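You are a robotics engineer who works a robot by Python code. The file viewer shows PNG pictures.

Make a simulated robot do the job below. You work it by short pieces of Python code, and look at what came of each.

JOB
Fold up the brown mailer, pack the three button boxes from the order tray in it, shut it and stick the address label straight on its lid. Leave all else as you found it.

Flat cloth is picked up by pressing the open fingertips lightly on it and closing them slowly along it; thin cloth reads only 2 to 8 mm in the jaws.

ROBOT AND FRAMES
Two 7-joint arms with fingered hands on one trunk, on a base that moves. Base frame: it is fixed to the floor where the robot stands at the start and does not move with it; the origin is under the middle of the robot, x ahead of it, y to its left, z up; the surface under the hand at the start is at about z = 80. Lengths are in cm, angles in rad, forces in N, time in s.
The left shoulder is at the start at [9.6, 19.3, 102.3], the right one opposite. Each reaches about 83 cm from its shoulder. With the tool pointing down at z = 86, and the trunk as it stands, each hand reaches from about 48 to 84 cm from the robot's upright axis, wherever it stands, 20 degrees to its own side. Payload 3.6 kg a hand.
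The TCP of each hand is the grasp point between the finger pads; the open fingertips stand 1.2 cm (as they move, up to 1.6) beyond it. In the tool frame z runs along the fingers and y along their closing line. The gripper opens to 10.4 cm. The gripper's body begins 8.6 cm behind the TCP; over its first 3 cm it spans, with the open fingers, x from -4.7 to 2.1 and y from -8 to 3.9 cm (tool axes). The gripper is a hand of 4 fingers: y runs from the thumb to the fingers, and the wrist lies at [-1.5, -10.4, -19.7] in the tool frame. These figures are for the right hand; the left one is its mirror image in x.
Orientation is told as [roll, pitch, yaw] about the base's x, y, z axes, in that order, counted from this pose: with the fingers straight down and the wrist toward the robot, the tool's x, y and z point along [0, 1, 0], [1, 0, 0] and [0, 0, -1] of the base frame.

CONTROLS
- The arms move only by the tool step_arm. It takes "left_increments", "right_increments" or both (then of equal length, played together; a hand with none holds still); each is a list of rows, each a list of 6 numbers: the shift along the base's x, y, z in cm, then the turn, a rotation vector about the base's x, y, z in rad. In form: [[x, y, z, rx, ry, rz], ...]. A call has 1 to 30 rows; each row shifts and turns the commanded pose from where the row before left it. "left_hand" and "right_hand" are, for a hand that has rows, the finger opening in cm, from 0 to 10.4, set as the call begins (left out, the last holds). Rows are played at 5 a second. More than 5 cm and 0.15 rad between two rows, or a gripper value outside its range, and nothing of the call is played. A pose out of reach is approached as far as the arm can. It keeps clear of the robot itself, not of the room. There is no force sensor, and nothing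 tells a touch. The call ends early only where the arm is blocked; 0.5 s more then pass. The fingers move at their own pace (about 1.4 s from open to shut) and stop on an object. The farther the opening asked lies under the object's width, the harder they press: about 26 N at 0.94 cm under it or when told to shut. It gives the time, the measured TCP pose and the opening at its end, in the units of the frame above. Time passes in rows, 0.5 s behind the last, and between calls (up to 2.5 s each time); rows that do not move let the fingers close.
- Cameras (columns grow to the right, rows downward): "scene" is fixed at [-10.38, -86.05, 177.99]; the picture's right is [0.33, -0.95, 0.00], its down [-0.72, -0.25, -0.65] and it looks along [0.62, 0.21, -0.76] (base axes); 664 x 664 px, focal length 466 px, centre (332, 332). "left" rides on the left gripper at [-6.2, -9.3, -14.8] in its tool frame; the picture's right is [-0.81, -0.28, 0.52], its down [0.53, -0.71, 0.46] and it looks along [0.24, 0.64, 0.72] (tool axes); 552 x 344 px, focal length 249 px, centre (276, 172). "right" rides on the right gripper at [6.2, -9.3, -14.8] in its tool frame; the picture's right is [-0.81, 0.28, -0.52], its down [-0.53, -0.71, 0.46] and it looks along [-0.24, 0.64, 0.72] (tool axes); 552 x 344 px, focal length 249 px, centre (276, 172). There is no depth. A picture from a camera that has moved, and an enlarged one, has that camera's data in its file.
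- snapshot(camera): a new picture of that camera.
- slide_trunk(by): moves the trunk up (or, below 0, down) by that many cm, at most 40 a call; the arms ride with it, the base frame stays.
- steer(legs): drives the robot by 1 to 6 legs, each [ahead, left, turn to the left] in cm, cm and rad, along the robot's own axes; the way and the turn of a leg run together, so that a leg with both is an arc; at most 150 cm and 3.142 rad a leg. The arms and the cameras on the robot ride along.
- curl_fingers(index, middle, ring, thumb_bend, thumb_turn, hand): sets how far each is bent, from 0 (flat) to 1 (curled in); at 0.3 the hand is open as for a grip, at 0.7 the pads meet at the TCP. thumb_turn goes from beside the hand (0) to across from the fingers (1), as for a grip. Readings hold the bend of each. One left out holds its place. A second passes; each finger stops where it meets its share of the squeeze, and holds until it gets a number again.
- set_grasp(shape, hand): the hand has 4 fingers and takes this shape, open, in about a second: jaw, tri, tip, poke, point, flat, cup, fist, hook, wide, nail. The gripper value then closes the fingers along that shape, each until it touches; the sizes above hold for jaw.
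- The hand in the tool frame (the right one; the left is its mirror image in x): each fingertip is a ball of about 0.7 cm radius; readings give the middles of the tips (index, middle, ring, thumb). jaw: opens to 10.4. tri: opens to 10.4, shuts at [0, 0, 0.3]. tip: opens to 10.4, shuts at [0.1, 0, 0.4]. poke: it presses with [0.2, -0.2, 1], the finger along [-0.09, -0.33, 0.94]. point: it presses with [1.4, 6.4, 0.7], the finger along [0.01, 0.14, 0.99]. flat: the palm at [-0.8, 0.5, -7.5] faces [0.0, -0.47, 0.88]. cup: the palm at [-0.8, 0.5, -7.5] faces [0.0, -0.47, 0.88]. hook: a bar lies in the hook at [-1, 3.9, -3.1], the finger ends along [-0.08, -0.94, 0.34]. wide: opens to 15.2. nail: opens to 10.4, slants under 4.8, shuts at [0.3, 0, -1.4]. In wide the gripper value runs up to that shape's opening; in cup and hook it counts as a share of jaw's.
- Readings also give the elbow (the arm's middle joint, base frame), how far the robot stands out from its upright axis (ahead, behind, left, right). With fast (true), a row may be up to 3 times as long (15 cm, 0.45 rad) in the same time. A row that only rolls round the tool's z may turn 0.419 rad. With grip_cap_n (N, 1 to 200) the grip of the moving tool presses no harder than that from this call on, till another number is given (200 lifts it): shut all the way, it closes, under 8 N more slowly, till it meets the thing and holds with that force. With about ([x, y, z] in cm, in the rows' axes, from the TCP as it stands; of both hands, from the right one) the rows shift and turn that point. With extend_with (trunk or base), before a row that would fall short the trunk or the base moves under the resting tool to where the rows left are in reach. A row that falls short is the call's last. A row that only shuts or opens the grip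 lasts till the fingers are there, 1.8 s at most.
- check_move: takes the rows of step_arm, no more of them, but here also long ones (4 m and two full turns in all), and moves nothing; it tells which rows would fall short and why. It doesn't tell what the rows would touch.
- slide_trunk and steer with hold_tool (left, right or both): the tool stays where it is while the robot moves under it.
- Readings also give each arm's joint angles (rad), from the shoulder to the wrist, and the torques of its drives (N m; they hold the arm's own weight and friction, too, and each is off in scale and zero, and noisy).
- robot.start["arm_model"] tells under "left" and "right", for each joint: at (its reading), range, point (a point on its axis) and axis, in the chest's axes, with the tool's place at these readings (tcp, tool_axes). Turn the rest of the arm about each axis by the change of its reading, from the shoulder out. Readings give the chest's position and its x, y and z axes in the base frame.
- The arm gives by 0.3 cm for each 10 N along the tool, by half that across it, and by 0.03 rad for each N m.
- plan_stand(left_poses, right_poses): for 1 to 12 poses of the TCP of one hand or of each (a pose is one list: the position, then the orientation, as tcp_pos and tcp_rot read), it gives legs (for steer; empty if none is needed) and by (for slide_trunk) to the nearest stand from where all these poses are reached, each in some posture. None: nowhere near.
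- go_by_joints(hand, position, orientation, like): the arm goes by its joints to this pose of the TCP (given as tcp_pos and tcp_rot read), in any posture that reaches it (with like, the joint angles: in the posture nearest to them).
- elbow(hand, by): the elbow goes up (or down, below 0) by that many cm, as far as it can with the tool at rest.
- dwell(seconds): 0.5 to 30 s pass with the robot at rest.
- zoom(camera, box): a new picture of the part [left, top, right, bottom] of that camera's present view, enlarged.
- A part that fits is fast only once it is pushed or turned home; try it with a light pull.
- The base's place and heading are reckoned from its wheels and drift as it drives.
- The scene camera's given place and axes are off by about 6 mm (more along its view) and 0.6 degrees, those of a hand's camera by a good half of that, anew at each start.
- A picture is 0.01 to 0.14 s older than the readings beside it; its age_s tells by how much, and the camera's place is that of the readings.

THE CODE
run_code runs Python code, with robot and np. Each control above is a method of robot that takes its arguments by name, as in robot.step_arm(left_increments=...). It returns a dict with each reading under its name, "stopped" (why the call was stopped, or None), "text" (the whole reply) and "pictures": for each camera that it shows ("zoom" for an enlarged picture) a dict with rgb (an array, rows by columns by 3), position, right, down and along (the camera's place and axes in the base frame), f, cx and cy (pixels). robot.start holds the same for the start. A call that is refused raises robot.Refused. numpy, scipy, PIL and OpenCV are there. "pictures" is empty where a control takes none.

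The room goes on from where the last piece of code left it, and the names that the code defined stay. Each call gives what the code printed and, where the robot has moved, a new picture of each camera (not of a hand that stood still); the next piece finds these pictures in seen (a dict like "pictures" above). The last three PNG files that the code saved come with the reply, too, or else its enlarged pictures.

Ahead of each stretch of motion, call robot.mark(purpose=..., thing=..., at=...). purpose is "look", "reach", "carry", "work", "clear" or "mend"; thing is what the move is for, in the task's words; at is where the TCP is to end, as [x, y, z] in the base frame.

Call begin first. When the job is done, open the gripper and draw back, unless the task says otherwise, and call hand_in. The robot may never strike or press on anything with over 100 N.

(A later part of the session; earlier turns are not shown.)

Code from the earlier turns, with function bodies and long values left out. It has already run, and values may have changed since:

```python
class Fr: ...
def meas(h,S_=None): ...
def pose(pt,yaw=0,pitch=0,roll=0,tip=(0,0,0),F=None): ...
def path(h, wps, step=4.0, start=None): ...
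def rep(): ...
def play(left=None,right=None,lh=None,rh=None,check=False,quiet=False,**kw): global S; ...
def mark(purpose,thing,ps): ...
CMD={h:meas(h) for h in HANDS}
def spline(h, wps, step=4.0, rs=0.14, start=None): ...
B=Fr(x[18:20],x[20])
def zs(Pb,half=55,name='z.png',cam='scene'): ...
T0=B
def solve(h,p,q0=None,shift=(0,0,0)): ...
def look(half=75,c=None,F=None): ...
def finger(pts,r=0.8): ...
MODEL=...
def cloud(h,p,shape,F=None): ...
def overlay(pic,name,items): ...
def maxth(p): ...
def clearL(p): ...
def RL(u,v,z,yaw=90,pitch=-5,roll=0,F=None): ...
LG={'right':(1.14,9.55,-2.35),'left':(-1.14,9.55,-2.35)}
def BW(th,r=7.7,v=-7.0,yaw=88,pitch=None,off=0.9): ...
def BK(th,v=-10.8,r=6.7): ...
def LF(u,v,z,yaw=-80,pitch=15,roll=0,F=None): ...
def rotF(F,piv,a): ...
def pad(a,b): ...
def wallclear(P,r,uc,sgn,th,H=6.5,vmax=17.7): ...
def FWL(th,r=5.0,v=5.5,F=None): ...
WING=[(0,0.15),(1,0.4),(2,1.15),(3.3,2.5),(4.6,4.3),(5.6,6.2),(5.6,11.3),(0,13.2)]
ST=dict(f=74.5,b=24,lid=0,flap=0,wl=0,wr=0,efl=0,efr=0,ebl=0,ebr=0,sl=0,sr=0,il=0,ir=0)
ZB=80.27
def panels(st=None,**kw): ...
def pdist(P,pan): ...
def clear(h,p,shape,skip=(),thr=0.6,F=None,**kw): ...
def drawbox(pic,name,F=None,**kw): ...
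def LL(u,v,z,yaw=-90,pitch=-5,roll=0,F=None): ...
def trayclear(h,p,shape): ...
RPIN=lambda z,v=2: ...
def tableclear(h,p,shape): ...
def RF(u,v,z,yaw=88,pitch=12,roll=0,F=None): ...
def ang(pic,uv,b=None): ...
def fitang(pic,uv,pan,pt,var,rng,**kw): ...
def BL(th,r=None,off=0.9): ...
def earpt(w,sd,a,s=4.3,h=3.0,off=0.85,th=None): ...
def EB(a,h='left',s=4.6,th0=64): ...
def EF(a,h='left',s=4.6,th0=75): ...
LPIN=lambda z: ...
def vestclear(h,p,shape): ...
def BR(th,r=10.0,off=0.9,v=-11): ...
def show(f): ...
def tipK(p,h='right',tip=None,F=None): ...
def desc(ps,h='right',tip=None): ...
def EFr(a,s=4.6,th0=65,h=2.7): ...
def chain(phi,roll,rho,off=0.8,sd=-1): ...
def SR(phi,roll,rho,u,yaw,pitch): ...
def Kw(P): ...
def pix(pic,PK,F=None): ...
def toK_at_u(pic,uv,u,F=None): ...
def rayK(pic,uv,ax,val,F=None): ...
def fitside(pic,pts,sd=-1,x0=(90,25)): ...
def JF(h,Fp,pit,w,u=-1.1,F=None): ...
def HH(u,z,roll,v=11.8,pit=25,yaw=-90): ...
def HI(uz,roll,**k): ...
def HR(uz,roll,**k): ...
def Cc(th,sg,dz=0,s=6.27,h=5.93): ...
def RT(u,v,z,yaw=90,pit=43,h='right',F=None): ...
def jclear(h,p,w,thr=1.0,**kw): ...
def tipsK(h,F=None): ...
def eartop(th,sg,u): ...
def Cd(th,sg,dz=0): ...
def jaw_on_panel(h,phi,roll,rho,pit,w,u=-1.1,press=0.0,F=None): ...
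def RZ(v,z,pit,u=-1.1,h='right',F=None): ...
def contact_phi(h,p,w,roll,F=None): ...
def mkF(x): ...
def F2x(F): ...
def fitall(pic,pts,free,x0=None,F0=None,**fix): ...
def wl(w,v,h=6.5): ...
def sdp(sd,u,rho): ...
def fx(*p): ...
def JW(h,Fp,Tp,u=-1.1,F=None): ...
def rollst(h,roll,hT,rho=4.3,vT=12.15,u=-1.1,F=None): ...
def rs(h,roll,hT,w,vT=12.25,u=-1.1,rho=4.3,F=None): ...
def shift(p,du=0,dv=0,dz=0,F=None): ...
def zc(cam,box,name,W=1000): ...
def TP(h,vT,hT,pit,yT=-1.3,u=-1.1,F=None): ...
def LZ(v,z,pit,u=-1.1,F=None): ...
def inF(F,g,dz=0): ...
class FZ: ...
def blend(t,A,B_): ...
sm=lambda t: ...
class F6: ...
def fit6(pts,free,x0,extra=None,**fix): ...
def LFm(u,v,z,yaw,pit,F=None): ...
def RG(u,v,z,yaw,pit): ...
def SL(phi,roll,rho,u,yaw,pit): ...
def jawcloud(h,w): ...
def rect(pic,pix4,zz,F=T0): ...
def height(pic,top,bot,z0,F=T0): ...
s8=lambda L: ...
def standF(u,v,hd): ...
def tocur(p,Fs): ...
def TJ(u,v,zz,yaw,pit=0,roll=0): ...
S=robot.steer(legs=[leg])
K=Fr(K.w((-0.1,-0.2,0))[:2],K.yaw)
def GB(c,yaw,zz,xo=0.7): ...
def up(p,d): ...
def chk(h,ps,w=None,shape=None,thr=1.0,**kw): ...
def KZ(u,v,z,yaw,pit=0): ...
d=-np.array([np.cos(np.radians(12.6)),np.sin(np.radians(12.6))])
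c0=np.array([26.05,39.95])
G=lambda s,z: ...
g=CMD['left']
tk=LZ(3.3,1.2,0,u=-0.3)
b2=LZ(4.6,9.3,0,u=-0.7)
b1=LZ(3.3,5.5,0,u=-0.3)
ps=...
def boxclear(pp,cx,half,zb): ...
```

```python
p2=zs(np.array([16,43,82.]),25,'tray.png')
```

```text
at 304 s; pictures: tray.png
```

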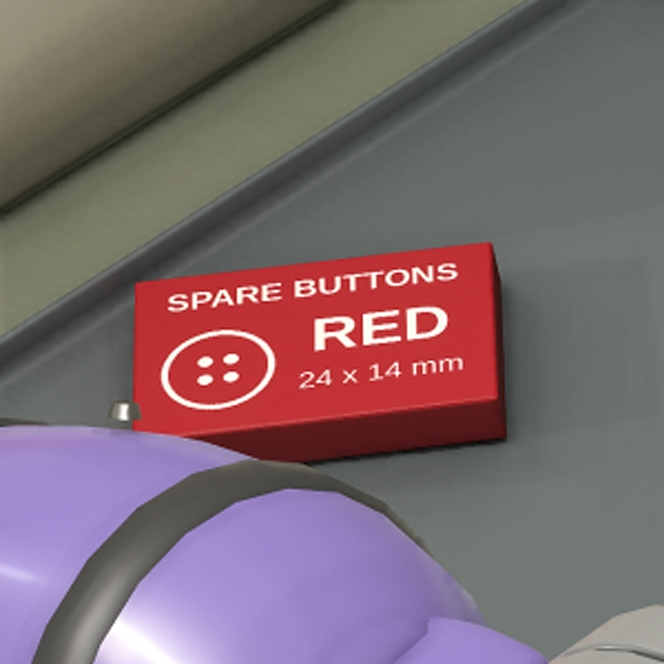

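```python
print([np.round(rayK(p2,uv,2,81.25,T0),2) for uv in ((2,341),(250,180),(525,2))])
cr=[rayK(p2,uv,2,81.85,T0) for uv in ((136,282),(491,242),(501,398))]
print(np.round(cr,2)); e1=cr[1]-cr[0]; e2=cr[2]-cr[1]; print(np.linalg.norm(e1),np.linalg.norm(e2),np.degrees(np.arctan2(e1[1],e1[0])),np.degrees(np.arctan2(e2[1],e2[0])),(cr[0]+cr[2])/2)
c=(cr[0]+cr[2])/2; dl=e1/np.linalg.norm(e1)
print('thumb',c-dl*5.2)
```

```text
[array([11.22, 49.11, 81.25]), array([18.29, 49.18, 81.25]), array([26.53, 49.24, 81.25])]
[[14.12 47.79 81.85]
 [20.31 42.83 81.85]
 [17.21 38.75 81.85]]
7.9320678262354765 5.124099920961727 -38.70493191439116 -127.22771206992545 [15.66 43.27 81.85]
thumb [11.61 46.52 81.85]
at 304 s; pictures: none, as the robot has not moved
```

```python
gr=GB((15.55,43.05),-38.5,81.6)
print(K.l(gr[0]))
a1=LZ(3.3,5.0,0,u=-0.4); a2=LZ(4.4,9.3,0,u=-0.7)
ps=path('left',[(a1,2.0)])+spline('left',[a2,KZ(-1.6,13,11,-82),KZ(1.5,27,10.5,-60),KZ(7.5,40.5,8,-40),up(gr,4)],step=4.5,start=a1)+path('left',[(gr,2.0)],start=up(gr,4))
chk('left',ps[:4],5.5); chk('left',ps[4:],9.2)
def basketclear(h,pp,w):
    MODEL['jaw']=jawcloud(h,w); P,r=cloud(h,pp,'jaw',T0); dd=np.maximum(np.maximum([4.7,52.2,70]-P,P-[45,90,92.2]),0); x=np.linalg.norm(dd,axis=1)-r; return round(float(x.min()),1),int(x.argmin())
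print([basketclear('left',pp,9.2) for pp in ps[-6:]])
```

```text
[10.88 47.28 81.6 ]
0 [-0.3  3.3 83.4] e 0.05 q [ 1.62  0.65 -1.1   1.94  1.49 -1.24 -0.44] elb [-10.  37.  97.] ({'il': (0.8, 37)}, 2.1)
1 [-0.4  3.3 85.3] e 0.0 q [ 1.66  0.64 -1.09  1.95  1.52 -1.27 -0.42] elb [-10.  37.  98.] ({}, 4.0)
2 [-0.7  4.3 89.5] e 0.0 q [ 1.73  0.67 -1.04  1.98  1.6  -1.33 -0.38] elb [ -9.  37. 100.] ({}, 8.2)
3 [-1.2  7.6 90.7] e 0.0 q [ 1.72  0.77 -0.99  2.05  1.64 -1.34 -0.35] elb [-11.  40. 100.] ({}, 9.4)
0 [-1.6 12.4 91.3] e 0.0 q [ 1.69  0.93 -0.93  2.1   1.7  -1.32 -0.38] elb [-13.  44. 101.] ({}, 10.0)
1 [-1.3 16.5 91.2] e 0.0 q [ 1.65  1.06 -0.89  2.11  1.72 -1.29 -0.39] elb [-16.  47. 102.] ({}, 10.0)
2 [-0.4 20.7 91.1] e 0.0 q [ 1.61  1.18 -0.86  2.08  1.75 -1.25 -0.41] elb [-19.  49. 103.] ({}, 9.8)
3 [ 0.8 24.8 90.9] e 0.0 q [ 1.57  1.26 -0.84  2.03  1.77 -1.21 -0.44] elb [-21.  51. 104.] ({}, 9.6)
4 [ 2.1 28.8 90.6] e 0.0 q [ 1.55  1.33 -0.83  1.96  1.78 -1.18 -0.47] elb [-23.  52. 105.] ({}, 9.4)
5 [ 3.7 32.6 90.1] e 0.0 q [ 1.53  1.35 -0.83  1.86  1.79 -1.16 -0.5 ] elb [-23.  52. 105.] ({}, 8.8)
6 [ 5.5 36.4 89.3] e 0.0 q [ 1.52  1.36 -0.83  1.75  1.78 -1.14 -0.53] elb [-23.  52. 105.] ({}, 8.0)
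7 [ 7.3 40.1 88.4] e 0.0 q [ 1.52  1.34 -0.84  1.62  1.77 -1.13 -0.56] elb [-23.  52. 105.] ({}, 7.1)
8 [ 9.1 43.8 87.2] e 0.0 q [ 1.52  1.31 -0.84  1.48  1.75 -1.12 -0.59] elb [-22.  51. 104.] ({}, 5.9)
9 [10.9 47.3 85.6] e 0.0 q [ 1.53  1.25 -0.84  1.32  1.72 -1.11 -0.63] elb [-21.  51. 104.] ({}, 4.3)
10 [10.9 47.3 83.6] e 0.0 q [ 1.49  1.25 -0.85  1.3   1.73 -1.06 -0.65] elb [-21.  51. 103.] ({}, 2.3)
11 [10.9 47.3 81.6] e 0.0 q [ 1.46  1.23 -0.86  1.29  1.74 -1.02 -0.68] elb [-21.  50. 102.] ({}, 0.3)
[(13.6, 36), (10.5, 36), (7.5, 36), (4.7, 36), (3.3, 12), (2.1, 12)]
at 304 s; pictures: none, as the robot has not moved
```

```python
mark('clear','black button box',ps[:3])
play(left=[CMD['left']]+ps[:3],lh=5.5,quiet=True)
mark('reach','red button box',ps)
play(left=ps[3:],lh=9.3)
p=look(60)
p2=zs(np.array([16,43,83.]),35,'tray.png')
print(S['left_fingertips'])
```

```text
t 309.4 stopped None
left jaw open 9.41 tcp [15.02 42.44 81.58] err [-0.09 -0.06 -0.02] rerr [-0.06  0.2   0.24] elb [-20.6   50.76 102.77]
   idx [18.86 38.54 81.22] thb [10.78 45.8  81.29] tool [-0.68, 5.43, 0.35] [0.01, -5.41, 0.3] q [ 1.5   1.25 -0.92  1.3   1.76 -1.01 -0.67]
right fingers open 5.02 tcp [  4.73 -33.69  90.87] err [-0.01  0.04  0.02] rerr [-0.06  0.    0.  ] elb [-21.35 -38.72 102.33]
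   idx [  3.97 -24.74  94.91] thb [  3.04 -31.09  94.09] tool [1.12, 9.49, -2.41] [1.8, 3.06, -2.72] q [ 1.78  0.81 -0.71  0.9   1.85 -1.89 -1.49]
[[-0.68, 5.43, 0.35], [1.06, 5.38, 0.38], [2.77, 5.44, 0.08], [0.01, -5.41, 0.3]]
at 309 s; pictures: scene, left, z1.png, tray.png
```

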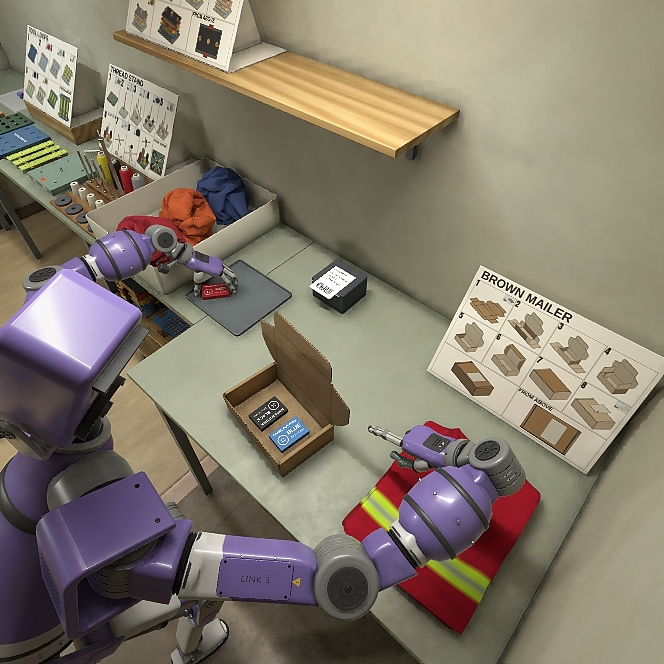

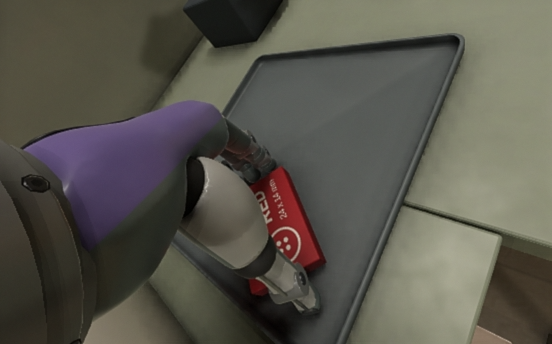

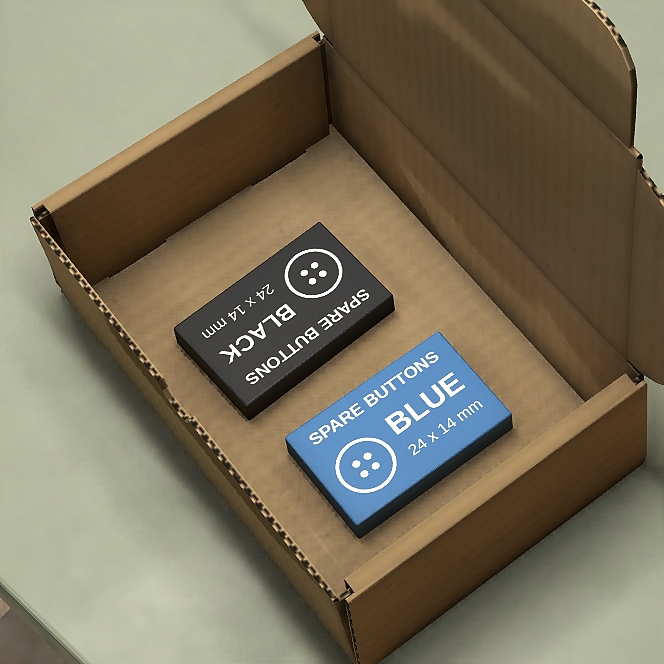

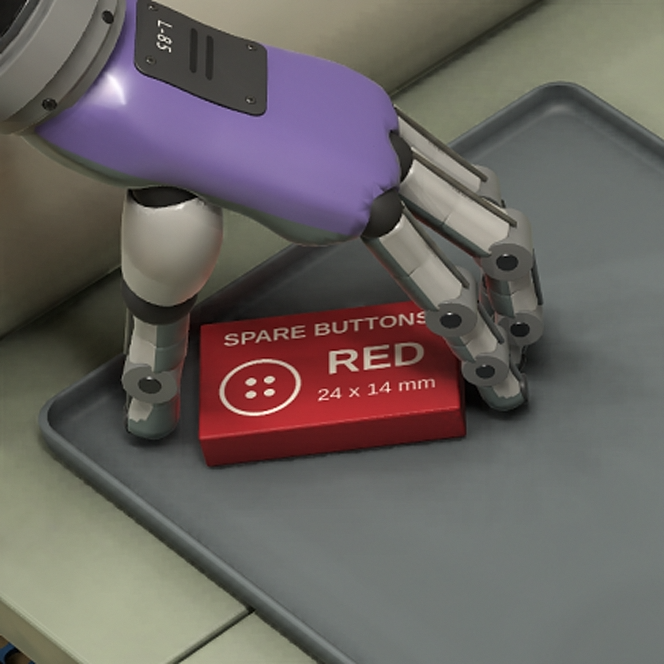

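```python
play(left=[CMD['left']],lh=7.3,quiet=True)
print(S['left_opening'],S['left_fingertips'])
rect(p,[(175,326),(320,222),(394,297),(247,404)],81.7,K)
rect(p,[(285,437),(438,332),(513,414),(359,522)],81.7,K)
g=CMD['left']
tk=LZ(-0.7,2.5,0,u=-0.9)
b2=LZ(1.5,9.5,0,u=-1.0); b1=LZ(-0.7,5.5,0,u=-0.9)
ps=path('left',[(up(g,2.0),2.0)])+spline('left',[up(g,4.5),KZ(7,40,8.5,-42),KZ(1.0,26,10.7,-62),KZ(-1.8,12,11,-84),b2,b1],step=4.5,start=up(g,2.0))+path('left',[(tk,1.5)],start=b1)
chk('left',ps,8.0,thr=2.0)
print([boxclear(pp,0.7,(2.5,4),1.0) for pp in ps])
```

```text
7.88 [[-0.53, 4.41, 0.43], [1.14, 4.57, 0.35], [2.75, 4.54, 0.02], [-0.11, -4.46, 0.37]]
centre [-0.52  3.56 81.7 ] sides 7.81 5.15 dirs 2.1 -87.1
centre [ 0.05 -4.02 81.7 ] sides 7.84 5.12 dirs -0.8 -89.0
0 [10.9 47.3 83.6] e 0.0 q [ 1.54  1.26 -0.91  1.31  1.76 -1.05 -0.65] elb [-21.  51. 103.] ({}, 2.3)
1 [10.6 46.7 86.9] e 0.0 q [ 1.6   1.27 -0.89  1.33  1.76 -1.14 -0.65] elb [-21.  51. 104.] ({}, 5.7)
2 [ 8.3 42.6 88.2] e 0.0 q [ 1.58  1.33 -0.88  1.52  1.79 -1.14 -0.61] elb [-23.  52. 105.] ({}, 7.0)
3 [ 6.2 38.5 89.1] e 0.0 q [ 1.57  1.37 -0.88  1.68  1.81 -1.14 -0.57] elb [-23.  52. 105.] ({}, 7.9)
4 [ 4.4 34.6 89.9] e 0.0 q [ 1.57  1.38 -0.87  1.81  1.81 -1.15 -0.54] elb [-24.  52. 106.] ({}, 8.7)
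5 [ 2.7 30.7 90.6] e 0.0 q [ 1.59  1.36 -0.87  1.92  1.81 -1.17 -0.5 ] elb [-23.  52. 106.] ({}, 9.3)
6 [ 1.2 26.6 90.9] e 0.0 q [ 1.61  1.31 -0.87  2.01  1.8  -1.19 -0.46] elb [-22.  51. 105.] ({}, 9.7)
7 [-0.  22.5 91.1] e 0.0 q [ 1.63  1.23 -0.88  2.07  1.78 -1.22 -0.44] elb [-20.  50. 104.] ({}, 9.8)
8 [-1.  18.3 91.2] e 0.0 q [ 1.66  1.13 -0.9   2.11  1.75 -1.26 -0.41] elb [-17.  48. 103.] ({}, 9.9)
9 [-1.7 14.  91.3] e 0.0 q [ 1.7   1.   -0.94  2.11  1.73 -1.3  -0.39] elb [-14.  46. 102.] ({}, 10.0)
10 [-1.8  9.6 91.2] e 0.0 q [ 1.74  0.86 -0.98  2.09  1.68 -1.33 -0.36] elb [-12.  42. 101.] ({}, 9.9)
11 [-1.3  5.  90.7] e 0.0 q [ 1.77  0.71 -1.04  2.04  1.62 -1.32 -0.31] elb [ -9.  38. 100.] ({}, 9.4)
12 [-1.   1.3 89.7] e 0.0 q [ 1.77  0.6  -1.08  1.98  1.57 -1.32 -0.3 ] elb [ -8.  35. 100.] ({}, 8.4)
13 [-0.9 -0.7 85.8] e 0.0 q [ 1.71  0.55 -1.14  1.94  1.47 -1.25 -0.31] elb [-8. 34. 98.] ({'flap': (1.8, 14)}, 4.5)
14 [-0.9 -0.7 84.3] e 0.03 q [ 1.69  0.55 -1.16  1.94  1.45 -1.23 -0.33] elb [-8. 34. 97.] ({'flap': (1.8, 14)}, 3.0)
15 [-0.9 -0.7 82.8] e 0.03 q [ 1.66  0.55 -1.17  1.93  1.43 -1.21 -0.35] elb [-9. 34. 96.] ({'base': (1.3, 27), 'lid': (1.9, 14), 'flap': (1.7, 14)}, 1.5)
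[{}, {}, {}, {}, {}, {}, {}, {}, {}, {}, {}, {}, {}, {}, {}, {'base': 1.5}]
at 310 s; pictures: scene, left
```

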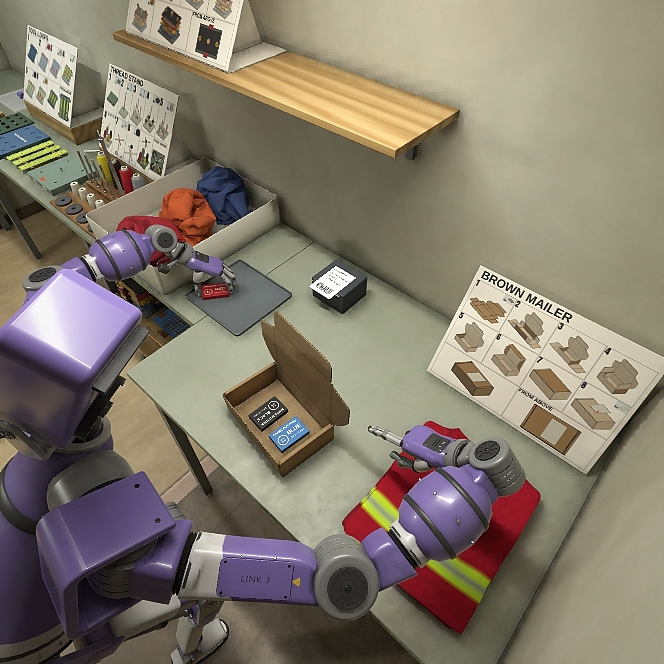

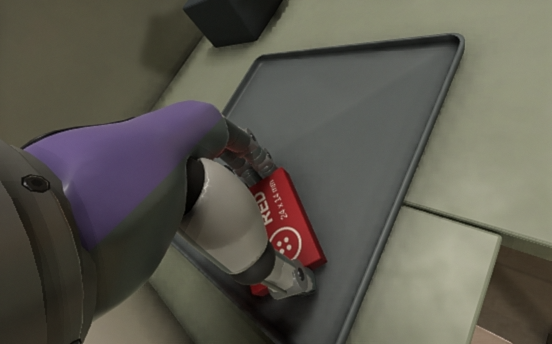

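```python
tk=LZ(-0.5,2.4,0,u=-1.0); b1=LZ(-0.5,5.5,0,u=-1.0)
ps=path('left',[(up(g,2.0),2.0)])+spline('left',[up(g,4.5),KZ(7,40,8.5,-42),KZ(1.0,26,10.7,-62),KZ(-1.8,12,11,-84),b2,b1],step=4.5,start=up(g,2.0))+path('left',[(tk,1.2)],start=b1)
mark('carry','red button box',ps)
play(left=ps)
p=look(75)
print(tipsK('left'))
zr,sc=zc('scene',[430,255,664,489],'card.png',1100)
```

```text
t 314.4 stopped None
left jaw open 7.54 tcp [-3.6  -3.27 82.73] err [-0.11 -0.2   0.06] rerr [-0.37 -0.18  0.17] elb [-8.98 33.98 95.97]
   idx [-4.8  -7.49 82.36] thb [-2.96  1.3  82.4 ] tool [-0.6, 4.34, 0.39] [-0.01, -4.62, 0.3] q [ 1.63  0.55 -1.15  1.93  1.41 -1.22 -0.35]
right fingers open 5.02 tcp [  4.73 -33.67  90.84] err [-0.01  0.06 -0.01] rerr [0. 0. 0.] elb [-20.97 -38.56 102.47]
   idx [  3.97 -24.72  94.89] thb [  3.04 -31.07  94.06] tool [1.12, 9.49, -2.41] [1.8, 3.06, -2.72] q [ 1.78  0.81 -0.71  0.9   1.85 -1.89 -1.5 ]
[[-1.67, -5.05, 2.09], [-0.08, -5.06, 2.09], [1.63, -5.11, 2.51], [-1.1, 3.91, 2.13]]
at 314 s; pictures: scene, left, z1.png, card.png
```

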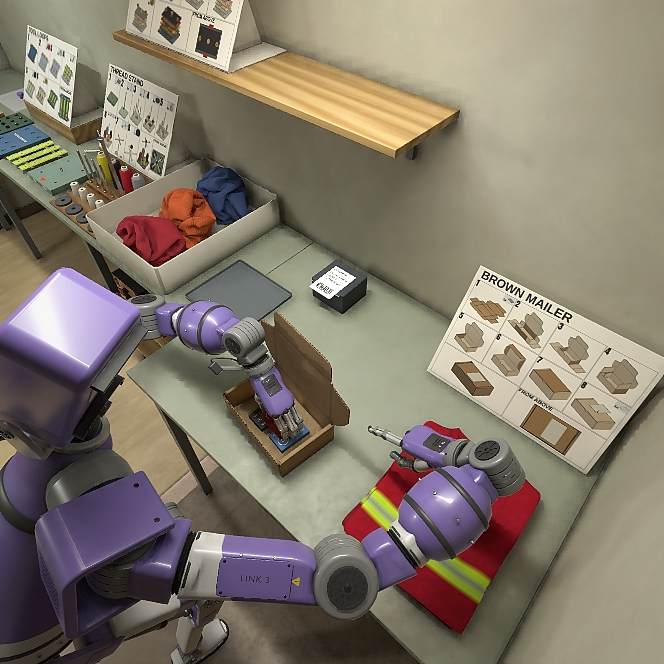

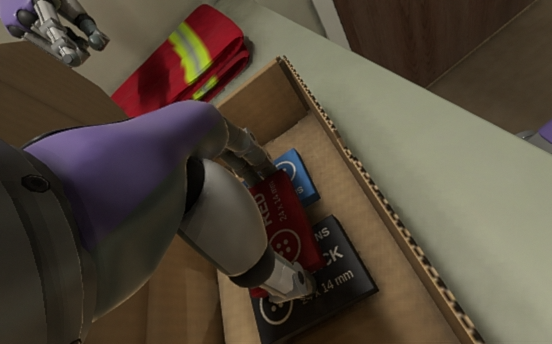

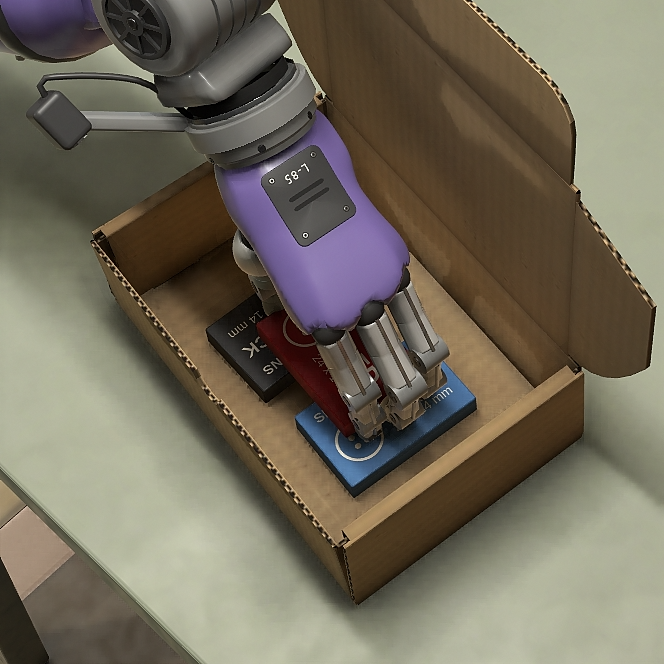

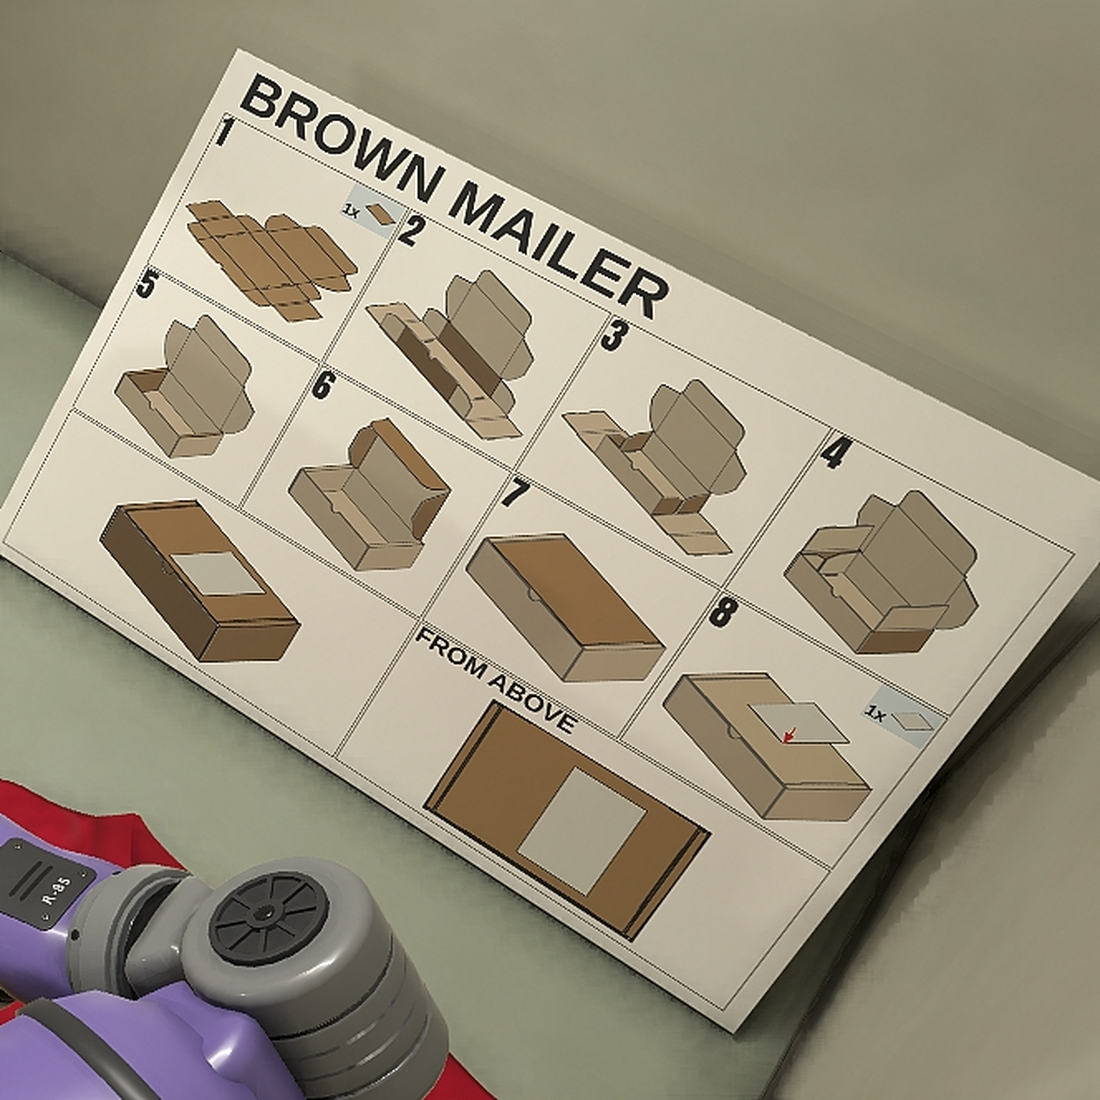

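```python
print(WING, LG)
print(np.round(MODEL['long'],1))
def WT(h,w,r=4.2,z=94.8,uh=7.3,yaw=None,pit=12,off=0.85):
    sv=-1 if h=='right' else 1; a=np.radians(w)
    u=uh-r*np.sin(a)+off*np.cos(a); v=sv*(10.2+r*np.cos(a)+off*np.sin(a))
    yaw=yaw if yaw is not None else 95-15*min(w,100)/100
    return (RL if h=='right' else LL)(u,v,z,-sv*yaw,pit)
ps=path('right',[RL(8.9,-14.6,94.8,95,11)],step=3.5)+[WT('right',w,uh=7.3-0.6*min(w,40)/40) for w in (0,15,30,45,60,72,84,94,102)]
q=np.array(S['right_joint angles'])
for pp,w in zip(ps,[0,0,0,15,30,45,60,72,84,94,102]):
    q,e,el=solve('right',pp,q); print(w,np.round(tipK(pp,'right',LG['right']),1),round(e,2),np.round(q,2),clear('right',pp,'long',thr=1.0,wr=w,lid=4*min(w,40)/40))
```

```text
[(0, 0.15), (1, 0.4), (2, 1.15), (3.3, 2.5), (4.6, 4.3), (5.6, 6.2), (5.6, 11.3), (0, 13.2)] {'right': (1.14, 9.55, -2.35), 'left': (-1.14, 9.55, -2.35)}
[[  0.6  -3.2 -11.    1.7]
 [  0.6  -1.7  -9.7   1.7]
 [  0.6  -0.2  -8.3   1.7]
 [  0.6   1.3  -7.    1.7]
 [ -1.2  -3.2 -11.    1.7]
 [ -1.2  -1.7  -9.7   1.7]
 [ -1.2  -0.2  -8.3   1.7]
 [ -1.2   1.3  -7.    1.7]
 [ -3.   -3.2 -11.    1.7]
 [ -3.   -1.7  -9.7   1.7]
 [ -3.   -0.2  -8.3   1.7]
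 [ -3.    1.3  -7.    1.7]
 [ -1.5  -5.5 -13.2   3.6]
 [ -1.5  -7.1 -15.3   3.6]
 [ -1.5 -10.4 -19.7   5.3]
 [  7.  -10.3 -16.    2.3]
 [ -1.1   2.8  -6.3   0.8]
 [ -1.1   3.   -4.2   0.8]
 [ -1.1   3.2  -2.1   0.8]
 [ -1.1   3.2  -2.1   0.8]
 [ -1.    1.8  -2.6   0.8]
 [ -1.    0.5  -3.    0.8]
 [ -1.    0.5  -3.    0.8]
 [ -1.   -0.1  -4.2   0.8]
 [ -0.9  -0.7  -5.5   0.8]
 [ -3.3   2.3  -6.4   0.8]
 [ -3.2   2.6  -4.4   0.8]
 [ -3.1   2.8  -2.4   0.8]
 [ -3.1   2.8  -2.4   0.8]
 [ -3.    1.5  -2.9   0.8]
 [ -2.8   0.2  -3.4   0.8]
 [ -2.8   0.2  -3.4   0.8]
 [ -2.6  -0.4  -4.7   0.8]
 [ -2.5  -1.   -6.    0.8]
 [  0.8  -3.3  -9.    1.5]
 [  1.   -3.1  -7.5   1.5]
 [  1.2  -2.8  -6.1   1.5]
 [  1.4  -2.6  -4.6   1.5]
 [  1.4  -2.6  -4.6   0.8]
 [  1.6  -1.   -3.3   0.8]
 [  1.8   0.6  -2.    0.8]
 [  1.8   0.6  -2.    0.8]
 [  1.8   1.8  -2.4   0.8]
 [  1.8   3.   -2.7   0.8]
 [  1.1   2.5  -6.3   0.8]
 [  1.1   4.3  -5.4   0.8]
 [  1.1   6.1  -4.4   0.8]
 [  1.1   6.1  -4.4   0.8]
 [  1.1   7.2  -3.8   0.8]
 [  1.1   8.3  -3.2   0.8]
 [  1.1   8.3  -3.2   0.8]
 [  1.1   9.   -2.9   0.8]
 [  1.1   9.7  -2.5   0.8]]
0 [  9.2 -17.7  94.8] 0.0 [ 1.72  0.81 -0.7   1.04  1.88 -1.82 -1.39] {}
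0 [  8.9 -14.6  94.8] 0.0 [ 1.68  0.81 -0.69  1.16  1.9  -1.75 -1.3 ] {'wr': (0.5, 52)}
0 [  8.2 -14.4  94.8] 0.03 [ 1.64  0.83 -0.67  1.21  1.92 -1.73 -1.28] {'wr': (-0.3, 52)}
15 [  6.8 -14.5  94.8] 0.0 [ 1.58  0.9  -0.64  1.34  1.95 -1.67 -1.22] {'wr': (-0.3, 52)}
30 [  5.5 -14.3  94.8] 0.0 [ 1.51  0.97 -0.61  1.46  1.98 -1.61 -1.16] {'wr': (-0.3, 52)}
45 [  4.3 -13.8  94.8] 0.0 [ 1.44  1.03 -0.59  1.57  2.   -1.54 -1.1 ] {'wr': (-0.3, 52)}
60 [  3.5 -13.   94.8] 0.0 [ 1.39  1.07 -0.57  1.67  2.   -1.47 -1.04] {'wr': (-0.3, 52)}
72 [  3.  -12.3  94.8] 0.0 [ 1.36  1.11 -0.56  1.74  2.   -1.41 -0.99] {'wr': (-0.2, 52)}
84 [  2.6 -11.5  94.8] 0.0 [ 1.33  1.13 -0.55  1.8   2.   -1.36 -0.94] {'wr': (-0.2, 52)}
94 [  2.5 -10.8  94.8] 0.04 [ 1.32  1.15 -0.55  1.84  1.98 -1.31 -0.89] {'wr': (-0.2, 52)}
102 [  2.4 -10.2  94.8] 0.02 [ 1.31  1.15 -0.55  1.87  1.97 -1.29 -0.86] {'wr': (-0.1, 52)}
at 314 s; pictures: none, as the robot has not moved
```

```python
pin=up(tk,-0.5)
mark('work','lid wing of the brown mailer',ps)
play(left=[up(tk,-0.25),pin],right=ps[:7])
p=look(85,c=[2,0,90])
print(tipsK('right'),tipsK('left'))
```

```text
t 316.3 stopped None
left jaw open 7.53 tcp [-3.54 -3.22 82.68] err [-0.05 -0.15  0.51] rerr [-0.64 -0.02  0.11] elb [-9.05 33.82 95.83]
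   idx [-4.74 -7.44 82.34] thb [-2.83  1.39 82.33] tool [-0.6, 4.34, 0.39] [0.05, -4.67, 0.3] q [ 1.63  0.55 -1.15  1.93  1.41 -1.21 -0.36]
right fingers open 5.21 tcp [ -1.52 -25.06  90.43] err [ 0.09 -0.04 -0.09] rerr [ 0.12  0.14 -0.7 ] elb [-30.78 -42.92  99.29]
   idx [ -0.93 -15.94  95.13] thb [ -2.72 -22.3   93.74] tool [1.48, 9.8, -2.7] [1.8, 3.06, -2.72] q [ 1.38  1.08 -0.56  1.67  2.   -1.46 -1.02]
[[3.38, -12.87, 14.86], [4.81, -23.91, 15.58], [6.48, -24.36, 15.94], [2.51, -19.41, 13.47]] [[-1.62, -5.0, 2.07], [-0.04, -4.97, 2.03], [1.73, -4.93, 2.45], [-0.98, 4.01, 2.06]]
at 316 s; pictures: scene, right, z1.png
```

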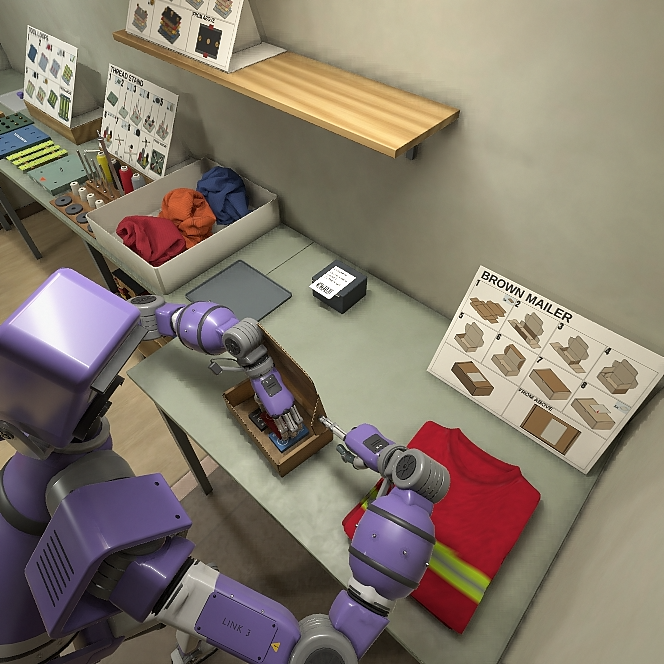

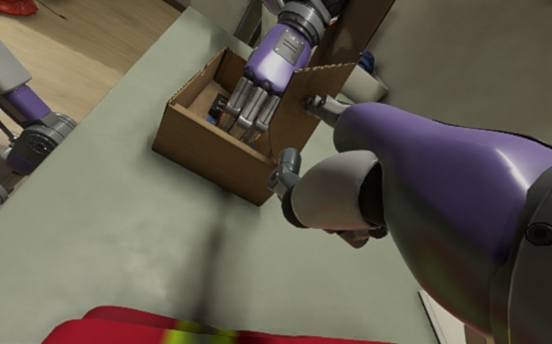

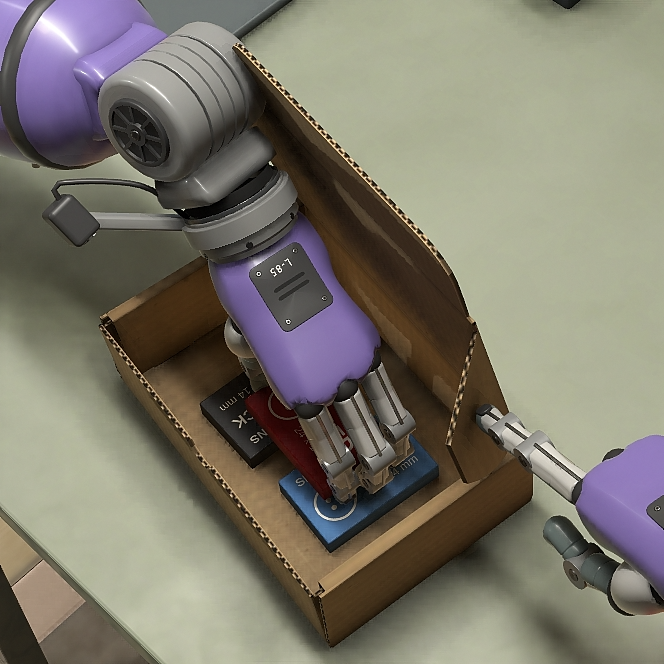

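```python
def pn(pan,a,b):
    def g(P):
        o,ex,ey,_=panels(**P)[pan]; return o+a*ex+b*ey
    return g
pts=[(fx(-7.27,-11.3,ZB),(332,646)),(fx(7.27,-11.3,ZB),(531,501)),(fx(-7.27,-11.3,ZB+6.55),(326,594)),(fx(-7.27,11.3,ZB+6.55),(101,316)),
     (pn('lid',-10.2,13.85),(473,321)),(pn('wr',5.6,11.3),(449,447)),(pn('flap',8,5.9),(240,45))]
F1=fitall(p,pts,dict(lid=10,wr=50,flap=0))
print(F2x(K))
```

```text
T0 [-2.28 -2.53 -8.48] {'lid': np.float64(13.8), 'wr': np.float64(56.8), 'flap': np.float64(-3.1)} res [-0.2, -0.5, 1.0, -5.6, -4.9, 0.2, 1.0, 2.7, -0.3, 2.4, 0.5, -2.4, 3.0, 4.2]
[np.float64(-2.4284227205317412), np.float64(-2.7246028651308856), np.float64(-8.245045210142186)]
at 316 s; pictures: none, as the robot has not moved
```

```python
ps=[RL(2.7,-12.2,94.7,84,12),RL(2.3,-11.4,94.6,82,12),RL(2.2,-10.7,94.6,80,12),RL(2.2,-10.1,94.6,80,12)]
mark('work','lid wing of the brown mailer',ps)
play(right=ps)
p=look(85,c=[2,0,90])
print(tipsK('right'),tipsK('left'))
```

```text
t 317.8 stopped None
left jaw open 7.3 tcp [-3.51 -3.21 82.64] err [-0.02 -0.13  0.47] rerr [-0.54 -0.15  0.11] elb [-9.05 33.82 95.83]
   idx [-4.69 -7.53 82.26] thb [-2.86  1.52 82.34] tool [-0.56, 4.44, 0.42] [-0.03, -4.78, 0.26] q [ 1.63  0.55 -1.15  1.93  1.41 -1.22 -0.36]
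right fingers open 5.0 tcp [ -3.46 -21.72  90.31] err [-0.07  0.08 -0.01] rerr [ 0.32 -0.22 -0.26] elb [-33.41 -43.76  99.88]
   idx [ -1.52 -13.13  94.5 ] thb [ -4.4  -18.87  93.62] tool [0.88, 9.46, -2.22] [1.8, 3.06, -2.72] q [ 1.28  1.16 -0.53  1.89  1.97 -1.27 -0.86]
[[2.4, -10.16, 14.23], [2.19, -20.97, 15.46], [3.81, -21.57, 15.83], [0.36, -16.26, 13.35]] [[-1.55, -5.08, 1.99], [0.1, -5.04, 2.1], [1.76, -4.91, 2.41], [-1.04, 4.14, 2.07]]
at 318 s; pictures: scene, right, z1.png
```

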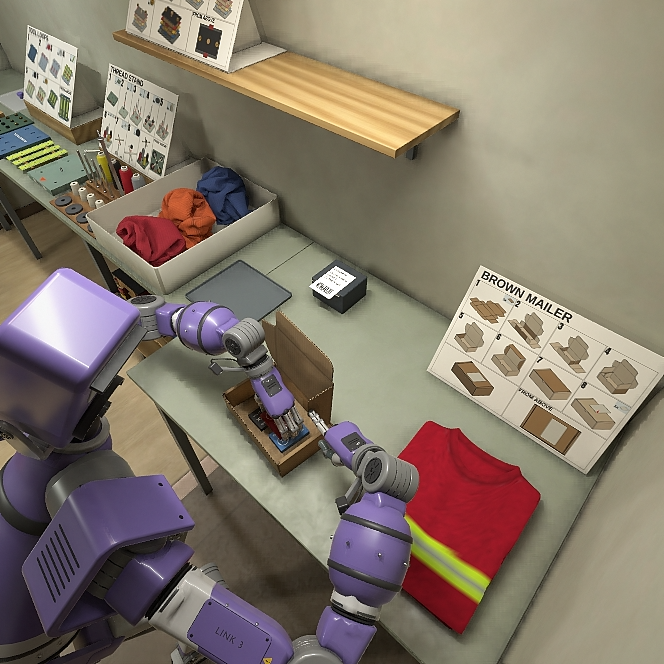

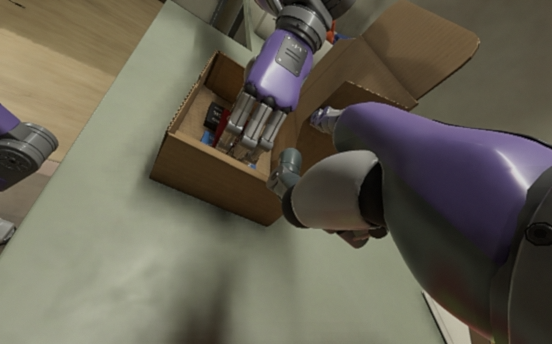

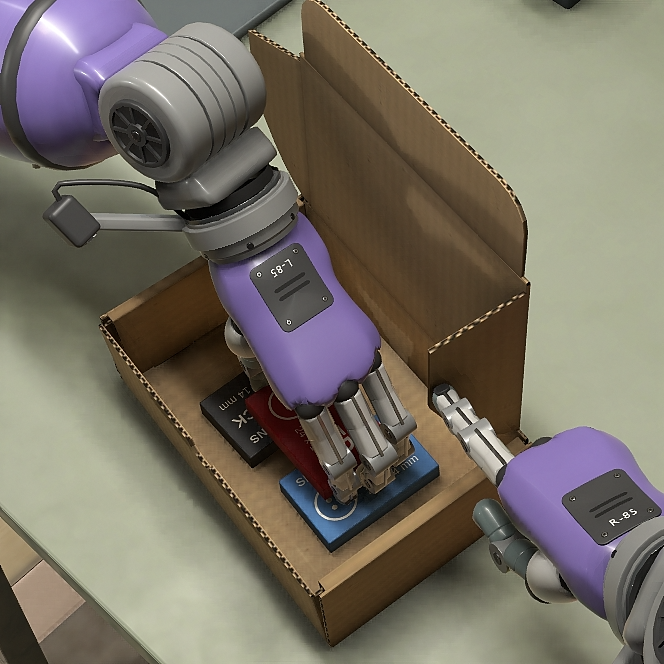

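```python
pts=[(fx(-7.27,-11.3,ZB),(332,646)),(fx(-7.27,-11.3,ZB+6.55),(323,594)),(fx(-7.27,11.3,ZB+6.55),(101,316)),
     (pn('lid',-10.2,13.85),(527,277)),(pn('wr',5.6,11.3),(429,350)),(pn('flap',8,5.9),(316,0)),(pn('wl',5.6,11.3),(251,31))]
F1=fitall(p,pts,dict(lid=0,wr=95,flap=0,wl=0))
```

```text
T0 [-2.25 -2.47 -8.29] {'lid': np.float64(-1.4), 'wr': np.float64(101.7), 'flap': np.float64(0.1), 'wl': np.float64(-0.7)} res [0.3, -1.7, -1.4, -1.0, 0.5, 2.4, 0.9, 3.3, 0.9, -0.6, 0.4, 0.8, -1.8, -3.6]
at 318 s; pictures: none, as the robot has not moved
```

```python
def lidtouch(h,pp,shape='long',**kw):
    for L in np.arange(-5,45,1.0):
        c=clear(h,pp,shape,thr=0.0,lid=L,**kw)
        for k in ('lid','flap'):
            if k in c:
                P,r=cloud(h,pp,shape); return L,k,np.round(P[c[k][1]],0)
    return None
for u,v in ((-0.5,-1),(0.5,0),(1.0,1.5),(0.5,2)):
  for yaw in (65,78,90):
    for pit in (-25,-35,-45):
        pp=RL(u,v,83.8,yaw,pit); q,e,el=solve('right',pp,np.array(S['right_joint angles']))
        if e>0.1: q,e,el=solve('right',pp)
        print(u,v,yaw,pit,'e',round(e,2),np.round(q,1),clear('right',pp,'long',thr=1.0,wr=52),lidtouch('right',pp,wr=52))
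```

```text
-0.5 -1 65 -25 e 0.0 [ 1.6  0.8 -1.   2.2  1.3 -1.7  0.1] {'ir': (0.9, 29)} (np.float64(21.0), 'flap', array([ -3., -12., 108.]))
-0.5 -1 65 -35 e 0.02 [ 1.7  0.6 -1.1  2.   1.4 -1.9  0.2] {} (np.float64(13.0), 'flap', array([ -1.,  -8., 109.]))
-0.5 -1 65 -45 e 0.0 [ 1.9  0.5 -1.2  1.9  1.5 -2.   0.2] {} (np.float64(9.0), 'flap', array([  1.,  -4., 110.]))
-0.5 -1 78 -25 e 0.01 [ 1.7  0.7 -1.   2.1  1.4 -1.7 -0.2] {'ir': (0.9, 40)} (np.float64(12.0), 'flap', array([ -0., -12., 108.]))
-0.5 -1 78 -35 e 0.0 [ 1.8  0.6 -1.1  2.   1.4 -1.9 -0.1] {} (np.float64(8.0), 'flap', array([  1.,  -8., 109.]))
-0.5 -1 78 -45 e 0.0 [ 1.9  0.5 -1.2  1.9  1.4 -2.  -0. ] {} (np.float64(7.0), 'flap', array([  2.,  -3., 110.]))
-0.5 -1 90 -25 e 0.0 [ 1.7  0.7 -1.   2.   1.4 -1.7 -0.4] {'wr': (0.0, 12), 'ir': (0.6, 40)} (np.float64(5.0), 'flap', array([  2., -12., 108.]))
-0.5 -1 90 -35 e 0.02 [ 1.8  0.6 -1.1  1.9  1.4 -1.9 -0.3] {} (np.float64(4.0), 'flap', array([  2.,  -7., 109.]))
-0.5 -1 90 -45 e 0.0 [ 1.9  0.5 -1.2  1.9  1.4 -2.  -0.3] {} (np.float64(6.0), 'flap', array([  2.,  -3., 110.]))
0.5 0 65 -25 e 0.0 [ 1.7  0.7 -1.   2.1  1.3 -1.7  0.1] {} (np.float64(15.0), 'flap', array([ -2., -11., 108.]))
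0.5 0 65 -35 e 0.02 [ 1.8  0.6 -1.1  2.   1.4 -1.9  0.2] {} (np.float64(10.0), 'flap', array([  0.,  -7., 109.]))
0.5 0 65 -45 e 0.0 [ 1.9  0.5 -1.2  1.9  1.4 -2.   0.2] {} (np.float64(6.0), 'flap', array([  2.,  -3., 110.]))
0.5 0 78 -25 e 0.01 [ 1.7  0.7 -1.   2.   1.4 -1.7 -0.2] {} (np.float64(7.0), 'flap', array([  1., -11., 108.]))
0.5 0 78 -35 e 0.0 [ 1.8  0.6 -1.1  1.9  1.4 -1.9 -0.1] {} (np.float64(5.0), 'flap', array([  2.,  -7., 109.]))
0.5 0 78 -45 e 0.0 [ 1.9  0.5 -1.2  1.8  1.4 -2.  -0.1] {'flap': (0.9, 14)} (np.float64(4.0), 'flap', array([  3.,  -2., 110.]))
0.5 0 90 -25 e 0.0 [ 1.7  0.7 -1.   1.9  1.4 -1.7 -0.4] {'lid': (0.8, 12), 'wr': (0.1, 12), 'flap': (-0.1, 14)} (np.float64(0.0), 'flap', array([  3., -11., 108.]))
0.5 0 90 -35 e 0.02 [ 1.8  0.5 -1.1  1.9  1.4 -1.9 -0.3] {'lid': (0.9, 12), 'flap': (0.1, 14)} (np.float64(1.0), 'flap', array([  3.,  -6., 109.]))
0.5 0 90 -45 e 0.0 [ 1.9  0.4 -1.2  1.8  1.4 -2.  -0.3] {'flap': (0.6, 14)} (np.float64(3.0), 'flap', array([  3.,  -2., 110.]))
1.0 1.5 65 -25 e 0.01 [ 1.7  0.7 -1.   2.1  1.3 -1.7  0.1] {} (np.float64(12.0), 'flap', array([ -1.,  -9., 108.]))
1.0 1.5 65 -35 e 0.03 [ 1.8  0.5 -1.1  2.   1.4 -1.9  0.2] {} (np.float64(8.0), 'flap', array([  1.,  -5., 109.]))
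1.0 1.5 65 -45 e 0.0 [ 1.9  0.4 -1.2  1.8  1.4 -2.   0.2] {'flap': (1.0, 14)} (np.float64(4.0), 'flap', array([  3.,  -1., 110.]))
1.0 1.5 78 -25 e 0.02 [ 1.7  0.6 -1.   2.   1.4 -1.7 -0.2] {} (np.float64(5.0), 'flap', array([  1., -10., 108.]))
1.0 1.5 78 -35 e 0.0 [ 1.8  0.5 -1.1  1.9  1.4 -1.9 -0.1] {'flap': (0.9, 14)} (np.float64(4.0), 'flap', array([  2.,  -5., 109.]))
1.0 1.5 78 -45 e 0.04 [ 1.9  0.4 -1.2  1.8  1.4 -2.  -0.1] {'flap': (0.5, 14)} (np.float64(2.0), 'flap', array([  3.,  -1., 110.]))
1.0 1.5 90 -25 e 0.0 [ 1.7  0.6 -1.   1.9  1.4 -1.7 -0.4] {'lid': (0.3, 12), 'wr': (0.9, 12), 'flap': (-0.8, 14)} (np.float64(-2.0), 'flap', array([  4.,  -9., 108.]))
1.0 1.5 90 -35 e 0.03 [ 1.8  0.5 -1.1  1.8  1.4 -1.9 -0.3] {'lid': (0.4, 12), 'flap': (-0.3, 14)} (np.float64(0.0), 'flap', array([  4.,  -5., 109.]))
1.0 1.5 90 -45 e 0.0 [ 1.9  0.4 -1.2  1.7  1.4 -2.  -0.3] {'lid': (0.5, 11), 'flap': (0.2, 14)} (np.float64(1.0), 'flap', array([  4.,  -0., 110.]))
0.5 2 65 -25 e 0.01 [ 1.7  0.7 -1.   2.1  1.3 -1.7  0.2] {} (np.float64(14.0), 'flap', array([ -2.,  -9., 108.]))
0.5 2 65 -35 e 0.05 [ 1.8  0.5 -1.1  2.   1.4 -1.9  0.2] {} (np.float64(10.0), 'flap', array([  0.,  -5., 109.]))
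0.5 2 65 -45 e 0.0 [ 1.9  0.4 -1.2  1.8  1.4 -2.   0.2] {} (np.float64(6.0), 'flap', array([  2.,  -1., 110.]))
0.5 2 78 -25 e 0.03 [ 1.7  0.6 -1.   2.   1.4 -1.7 -0.1] {} (np.float64(6.0), 'flap', array([  1.,  -9., 108.]))
0.5 2 78 -35 e 0.0 [ 1.8  0.5 -1.1  1.9  1.4 -1.9 -0.1] {} (np.float64(5.0), 'flap', array([  2.,  -5., 109.]))
0.5 2 78 -45 e 0.0 [ 1.9  0.4 -1.2  1.8  1.4 -2.  -0. ] {'flap': (0.9, 14)} (np.float64(4.0), 'flap', array([  3.,  -0., 110.]))
0.5 2 90 -25 e 0.0 [ 1.7  0.6 -1.   1.9  1.4 -1.7 -0.4] {'lid': (0.8, 12), 'flap': (-0.4, 14)} (np.float64(-1.0), 'flap', array([  3.,  -9., 108.]))
0.5 2 90 -35 e 0.04 [ 1.8  0.5 -1.1  1.8  1.4 -1.9 -0.3] {'lid': (0.9, 12), 'flap': (0.1, 14)} (np.float64(1.0), 'flap', array([  3.,  -4., 109.]))
0.5 2 90 -45 e 0.0 [ 1.9  0.4 -1.2  1.8  1.4 -2.  -0.3] {'flap': (0.6, 14)} (np.float64(3.0), 'flap', array([  3.,   0., 110.]))
at 318 s; pictures: none, as the robot has not moved
```

```python
ST['wr']=52
def hh(pl,pr,sl,sr):
    A,ra=cloud('left',pl,sl); Bq,rb=cloud('right',pr,sr)
    return round(float((np.linalg.norm(A[:,None]-Bq[None],axis=2)-ra[:,None]-rb[None]).min()),1)
l0=up(tk,0.0); l1=LZ(-0.5,5.5,0,u=-1.1)
Lpark=LL(9.2,20,94.8,-95,11)
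pl=[l0,l0]+path('left',[(l1,2.0)],start=l0)+spline('left',[LZ(1.0,9.7,0,u=-1.3),LZ(11,11.5,3,u=-1.4),pose((2.5,23,91.8),-93,8,F=K),Lpark],step=4.5,start=l1)
r1=[RL(2.5,-11.2,94.6,80,12),RL(2.6,-12.6,94.6,80,12),RL(2.2,-14.2,94.6,78,11),RL(0.2,-14.8,94.6,74,8)]
pr=r1+spline('right',[RL(-2.2,-12,94,68,0),RL(-2.2,-5,91.5,68,-18),RL(-0.6,-0.8,87.5,78,-32),RL(0.3,-0.3,85.0,85,-35)],step=3.5,start=r1[-1])
n=max(len(pl),len(pr)); pl2=pl+[pl[-1]]*(n-len(pl)); pr2=pr+[pr[-1]]*(n-len(pr))
MODEL['jaw']=jawcloud('left',8.8)
ql=np.array(S['left_joint angles']); qr=np.array(S['right_joint angles'])
for i,(a,b) in enumerate(zip(pl2,pr2)):
    ql,el,_=solve('left',a,ql); qr,er,_=solve('right',b,qr)
    print(i,np.round(K.l(a[0]),0),round(el,2),clear('left',a,'jaw',thr=1.0),'|',np.round(tipK(b,'right',LG['right']),0),round(er,2),clear('right',b,'long',thr=1.0),hh(a,b,'jaw','long'))
print(ql,qr)
```

```text
0 [-1. -1. 83.] 0.0 {} | [  2. -11.  95.] 0.03 {'wr': (0.2, 48)} 7.8
1 [-1. -1. 83.] 0.0 {} | [  3. -13.  95.] 0.03 {'wr': (-0.2, 51)} 8.6
2 [-1. -0. 84.] 0.04 {} | [  2. -14.  95.] 0.0 {'wr': (0.1, 52)} 8.5
3 [-1. -0. 86.] 0.04 {} | [  0. -15.  95.] 0.01 {} 7.8
4 [-1.  1. 90.] 0.0 {} | [ -2. -13.  94.] 0.02 {} 5.6
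5 [-2.  4. 91.] 0.0 {} | [ -3. -10.  93.] 0.05 {} 6.4
6 [-2.  9. 92.] 0.0 {} | [-3. -7. 92.] 0.0 {} 8.2
7 [-1. 13. 92.] 0.0 {} | [-2. -4. 91.] 0.02 {} 10.5
8 [-0. 18. 92.] 0.0 {} | [-2. -2. 90.] 0.01 {} 13.3
9 [ 1. 22. 92.] 0.0 {} | [-1. -1. 87.] 0.0 {} 16.2
10 [ 4. 24. 92.] 0.0 {} | [ 0. -0. 85.] 0.0 {} 19.1
11 [ 7. 26. 91.] 0.01 {} | [ 0. -0. 85.] 0.0 {} 21.8
12 [11. 29. 91.] 0.02 {} | [ 0. -0. 85.] 0.0 {} 25.0
[ 1.77  0.81 -0.83  1.07  1.97 -1.74 -1.38] [ 1.77  0.54 -1.03  1.9   1.36 -1.95 -0.25]
at 318 s; pictures: none, as the robot has not moved
```

```python
mark('clear','red button box',pl[:5])
play(left=[l0],lh=8.8,quiet=True)
mark('reach','lid wing of the brown mailer',pl)
play(left=pl[1:],right=pr+[RL(0.3,-0.4,84.2,85,-35)],quiet=True)
S=robot.set_grasp(shape='point',hand='left')
S=robot.curl_fingers(index=0,hand='left')
rep()
p=look(85,c=[2,0,90])
print(tipsK('right'),S['left_fingertips'])
```

```text
t 324.6 stopped None
left fingers open 4.84 tcp [12.7  24.   90.68] err [ 0.   -0.18  0.01] rerr [-0.11  0.03  0.07] elb [-10.65  41.2  102.06]
   idx [ 9.48 15.65 94.61] thb [10.35 21.92 93.81] tool [-1.23, 9.46, -2.15] [-1.81, 3.12, -2.58] q [ 1.77  0.81 -0.83  1.07  1.97 -1.74 -1.38]
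right fingers open 5.19 tcp [ -3.16 -12.26  87.75] err [ 0.02  0.1  -0.  ] rerr [-0.01  0.   -0.14] elb [-16.32 -33.82 103.92]
   idx [-2.16 -2.75 84.25] thb [-3.97 -7.88 88.22] tool [1.23, 9.77, -2.57] [1.8, 3.06, -2.72] q [ 1.95  0.62 -1.28  1.9   1.47 -1.75 -0.22]
[[0.27, 0.01, 3.98], [1.73, -6.93, 12.55], [3.39, -6.91, 13.19], [-0.78, -5.33, 7.95]] [[-1.23, 9.46, -2.15], [0.98, -0.76, -5.69], [2.47, -1.01, -6.26], [-1.81, 3.12, -2.58]]
at 325 s; pictures: scene, right, left, z1.png
```

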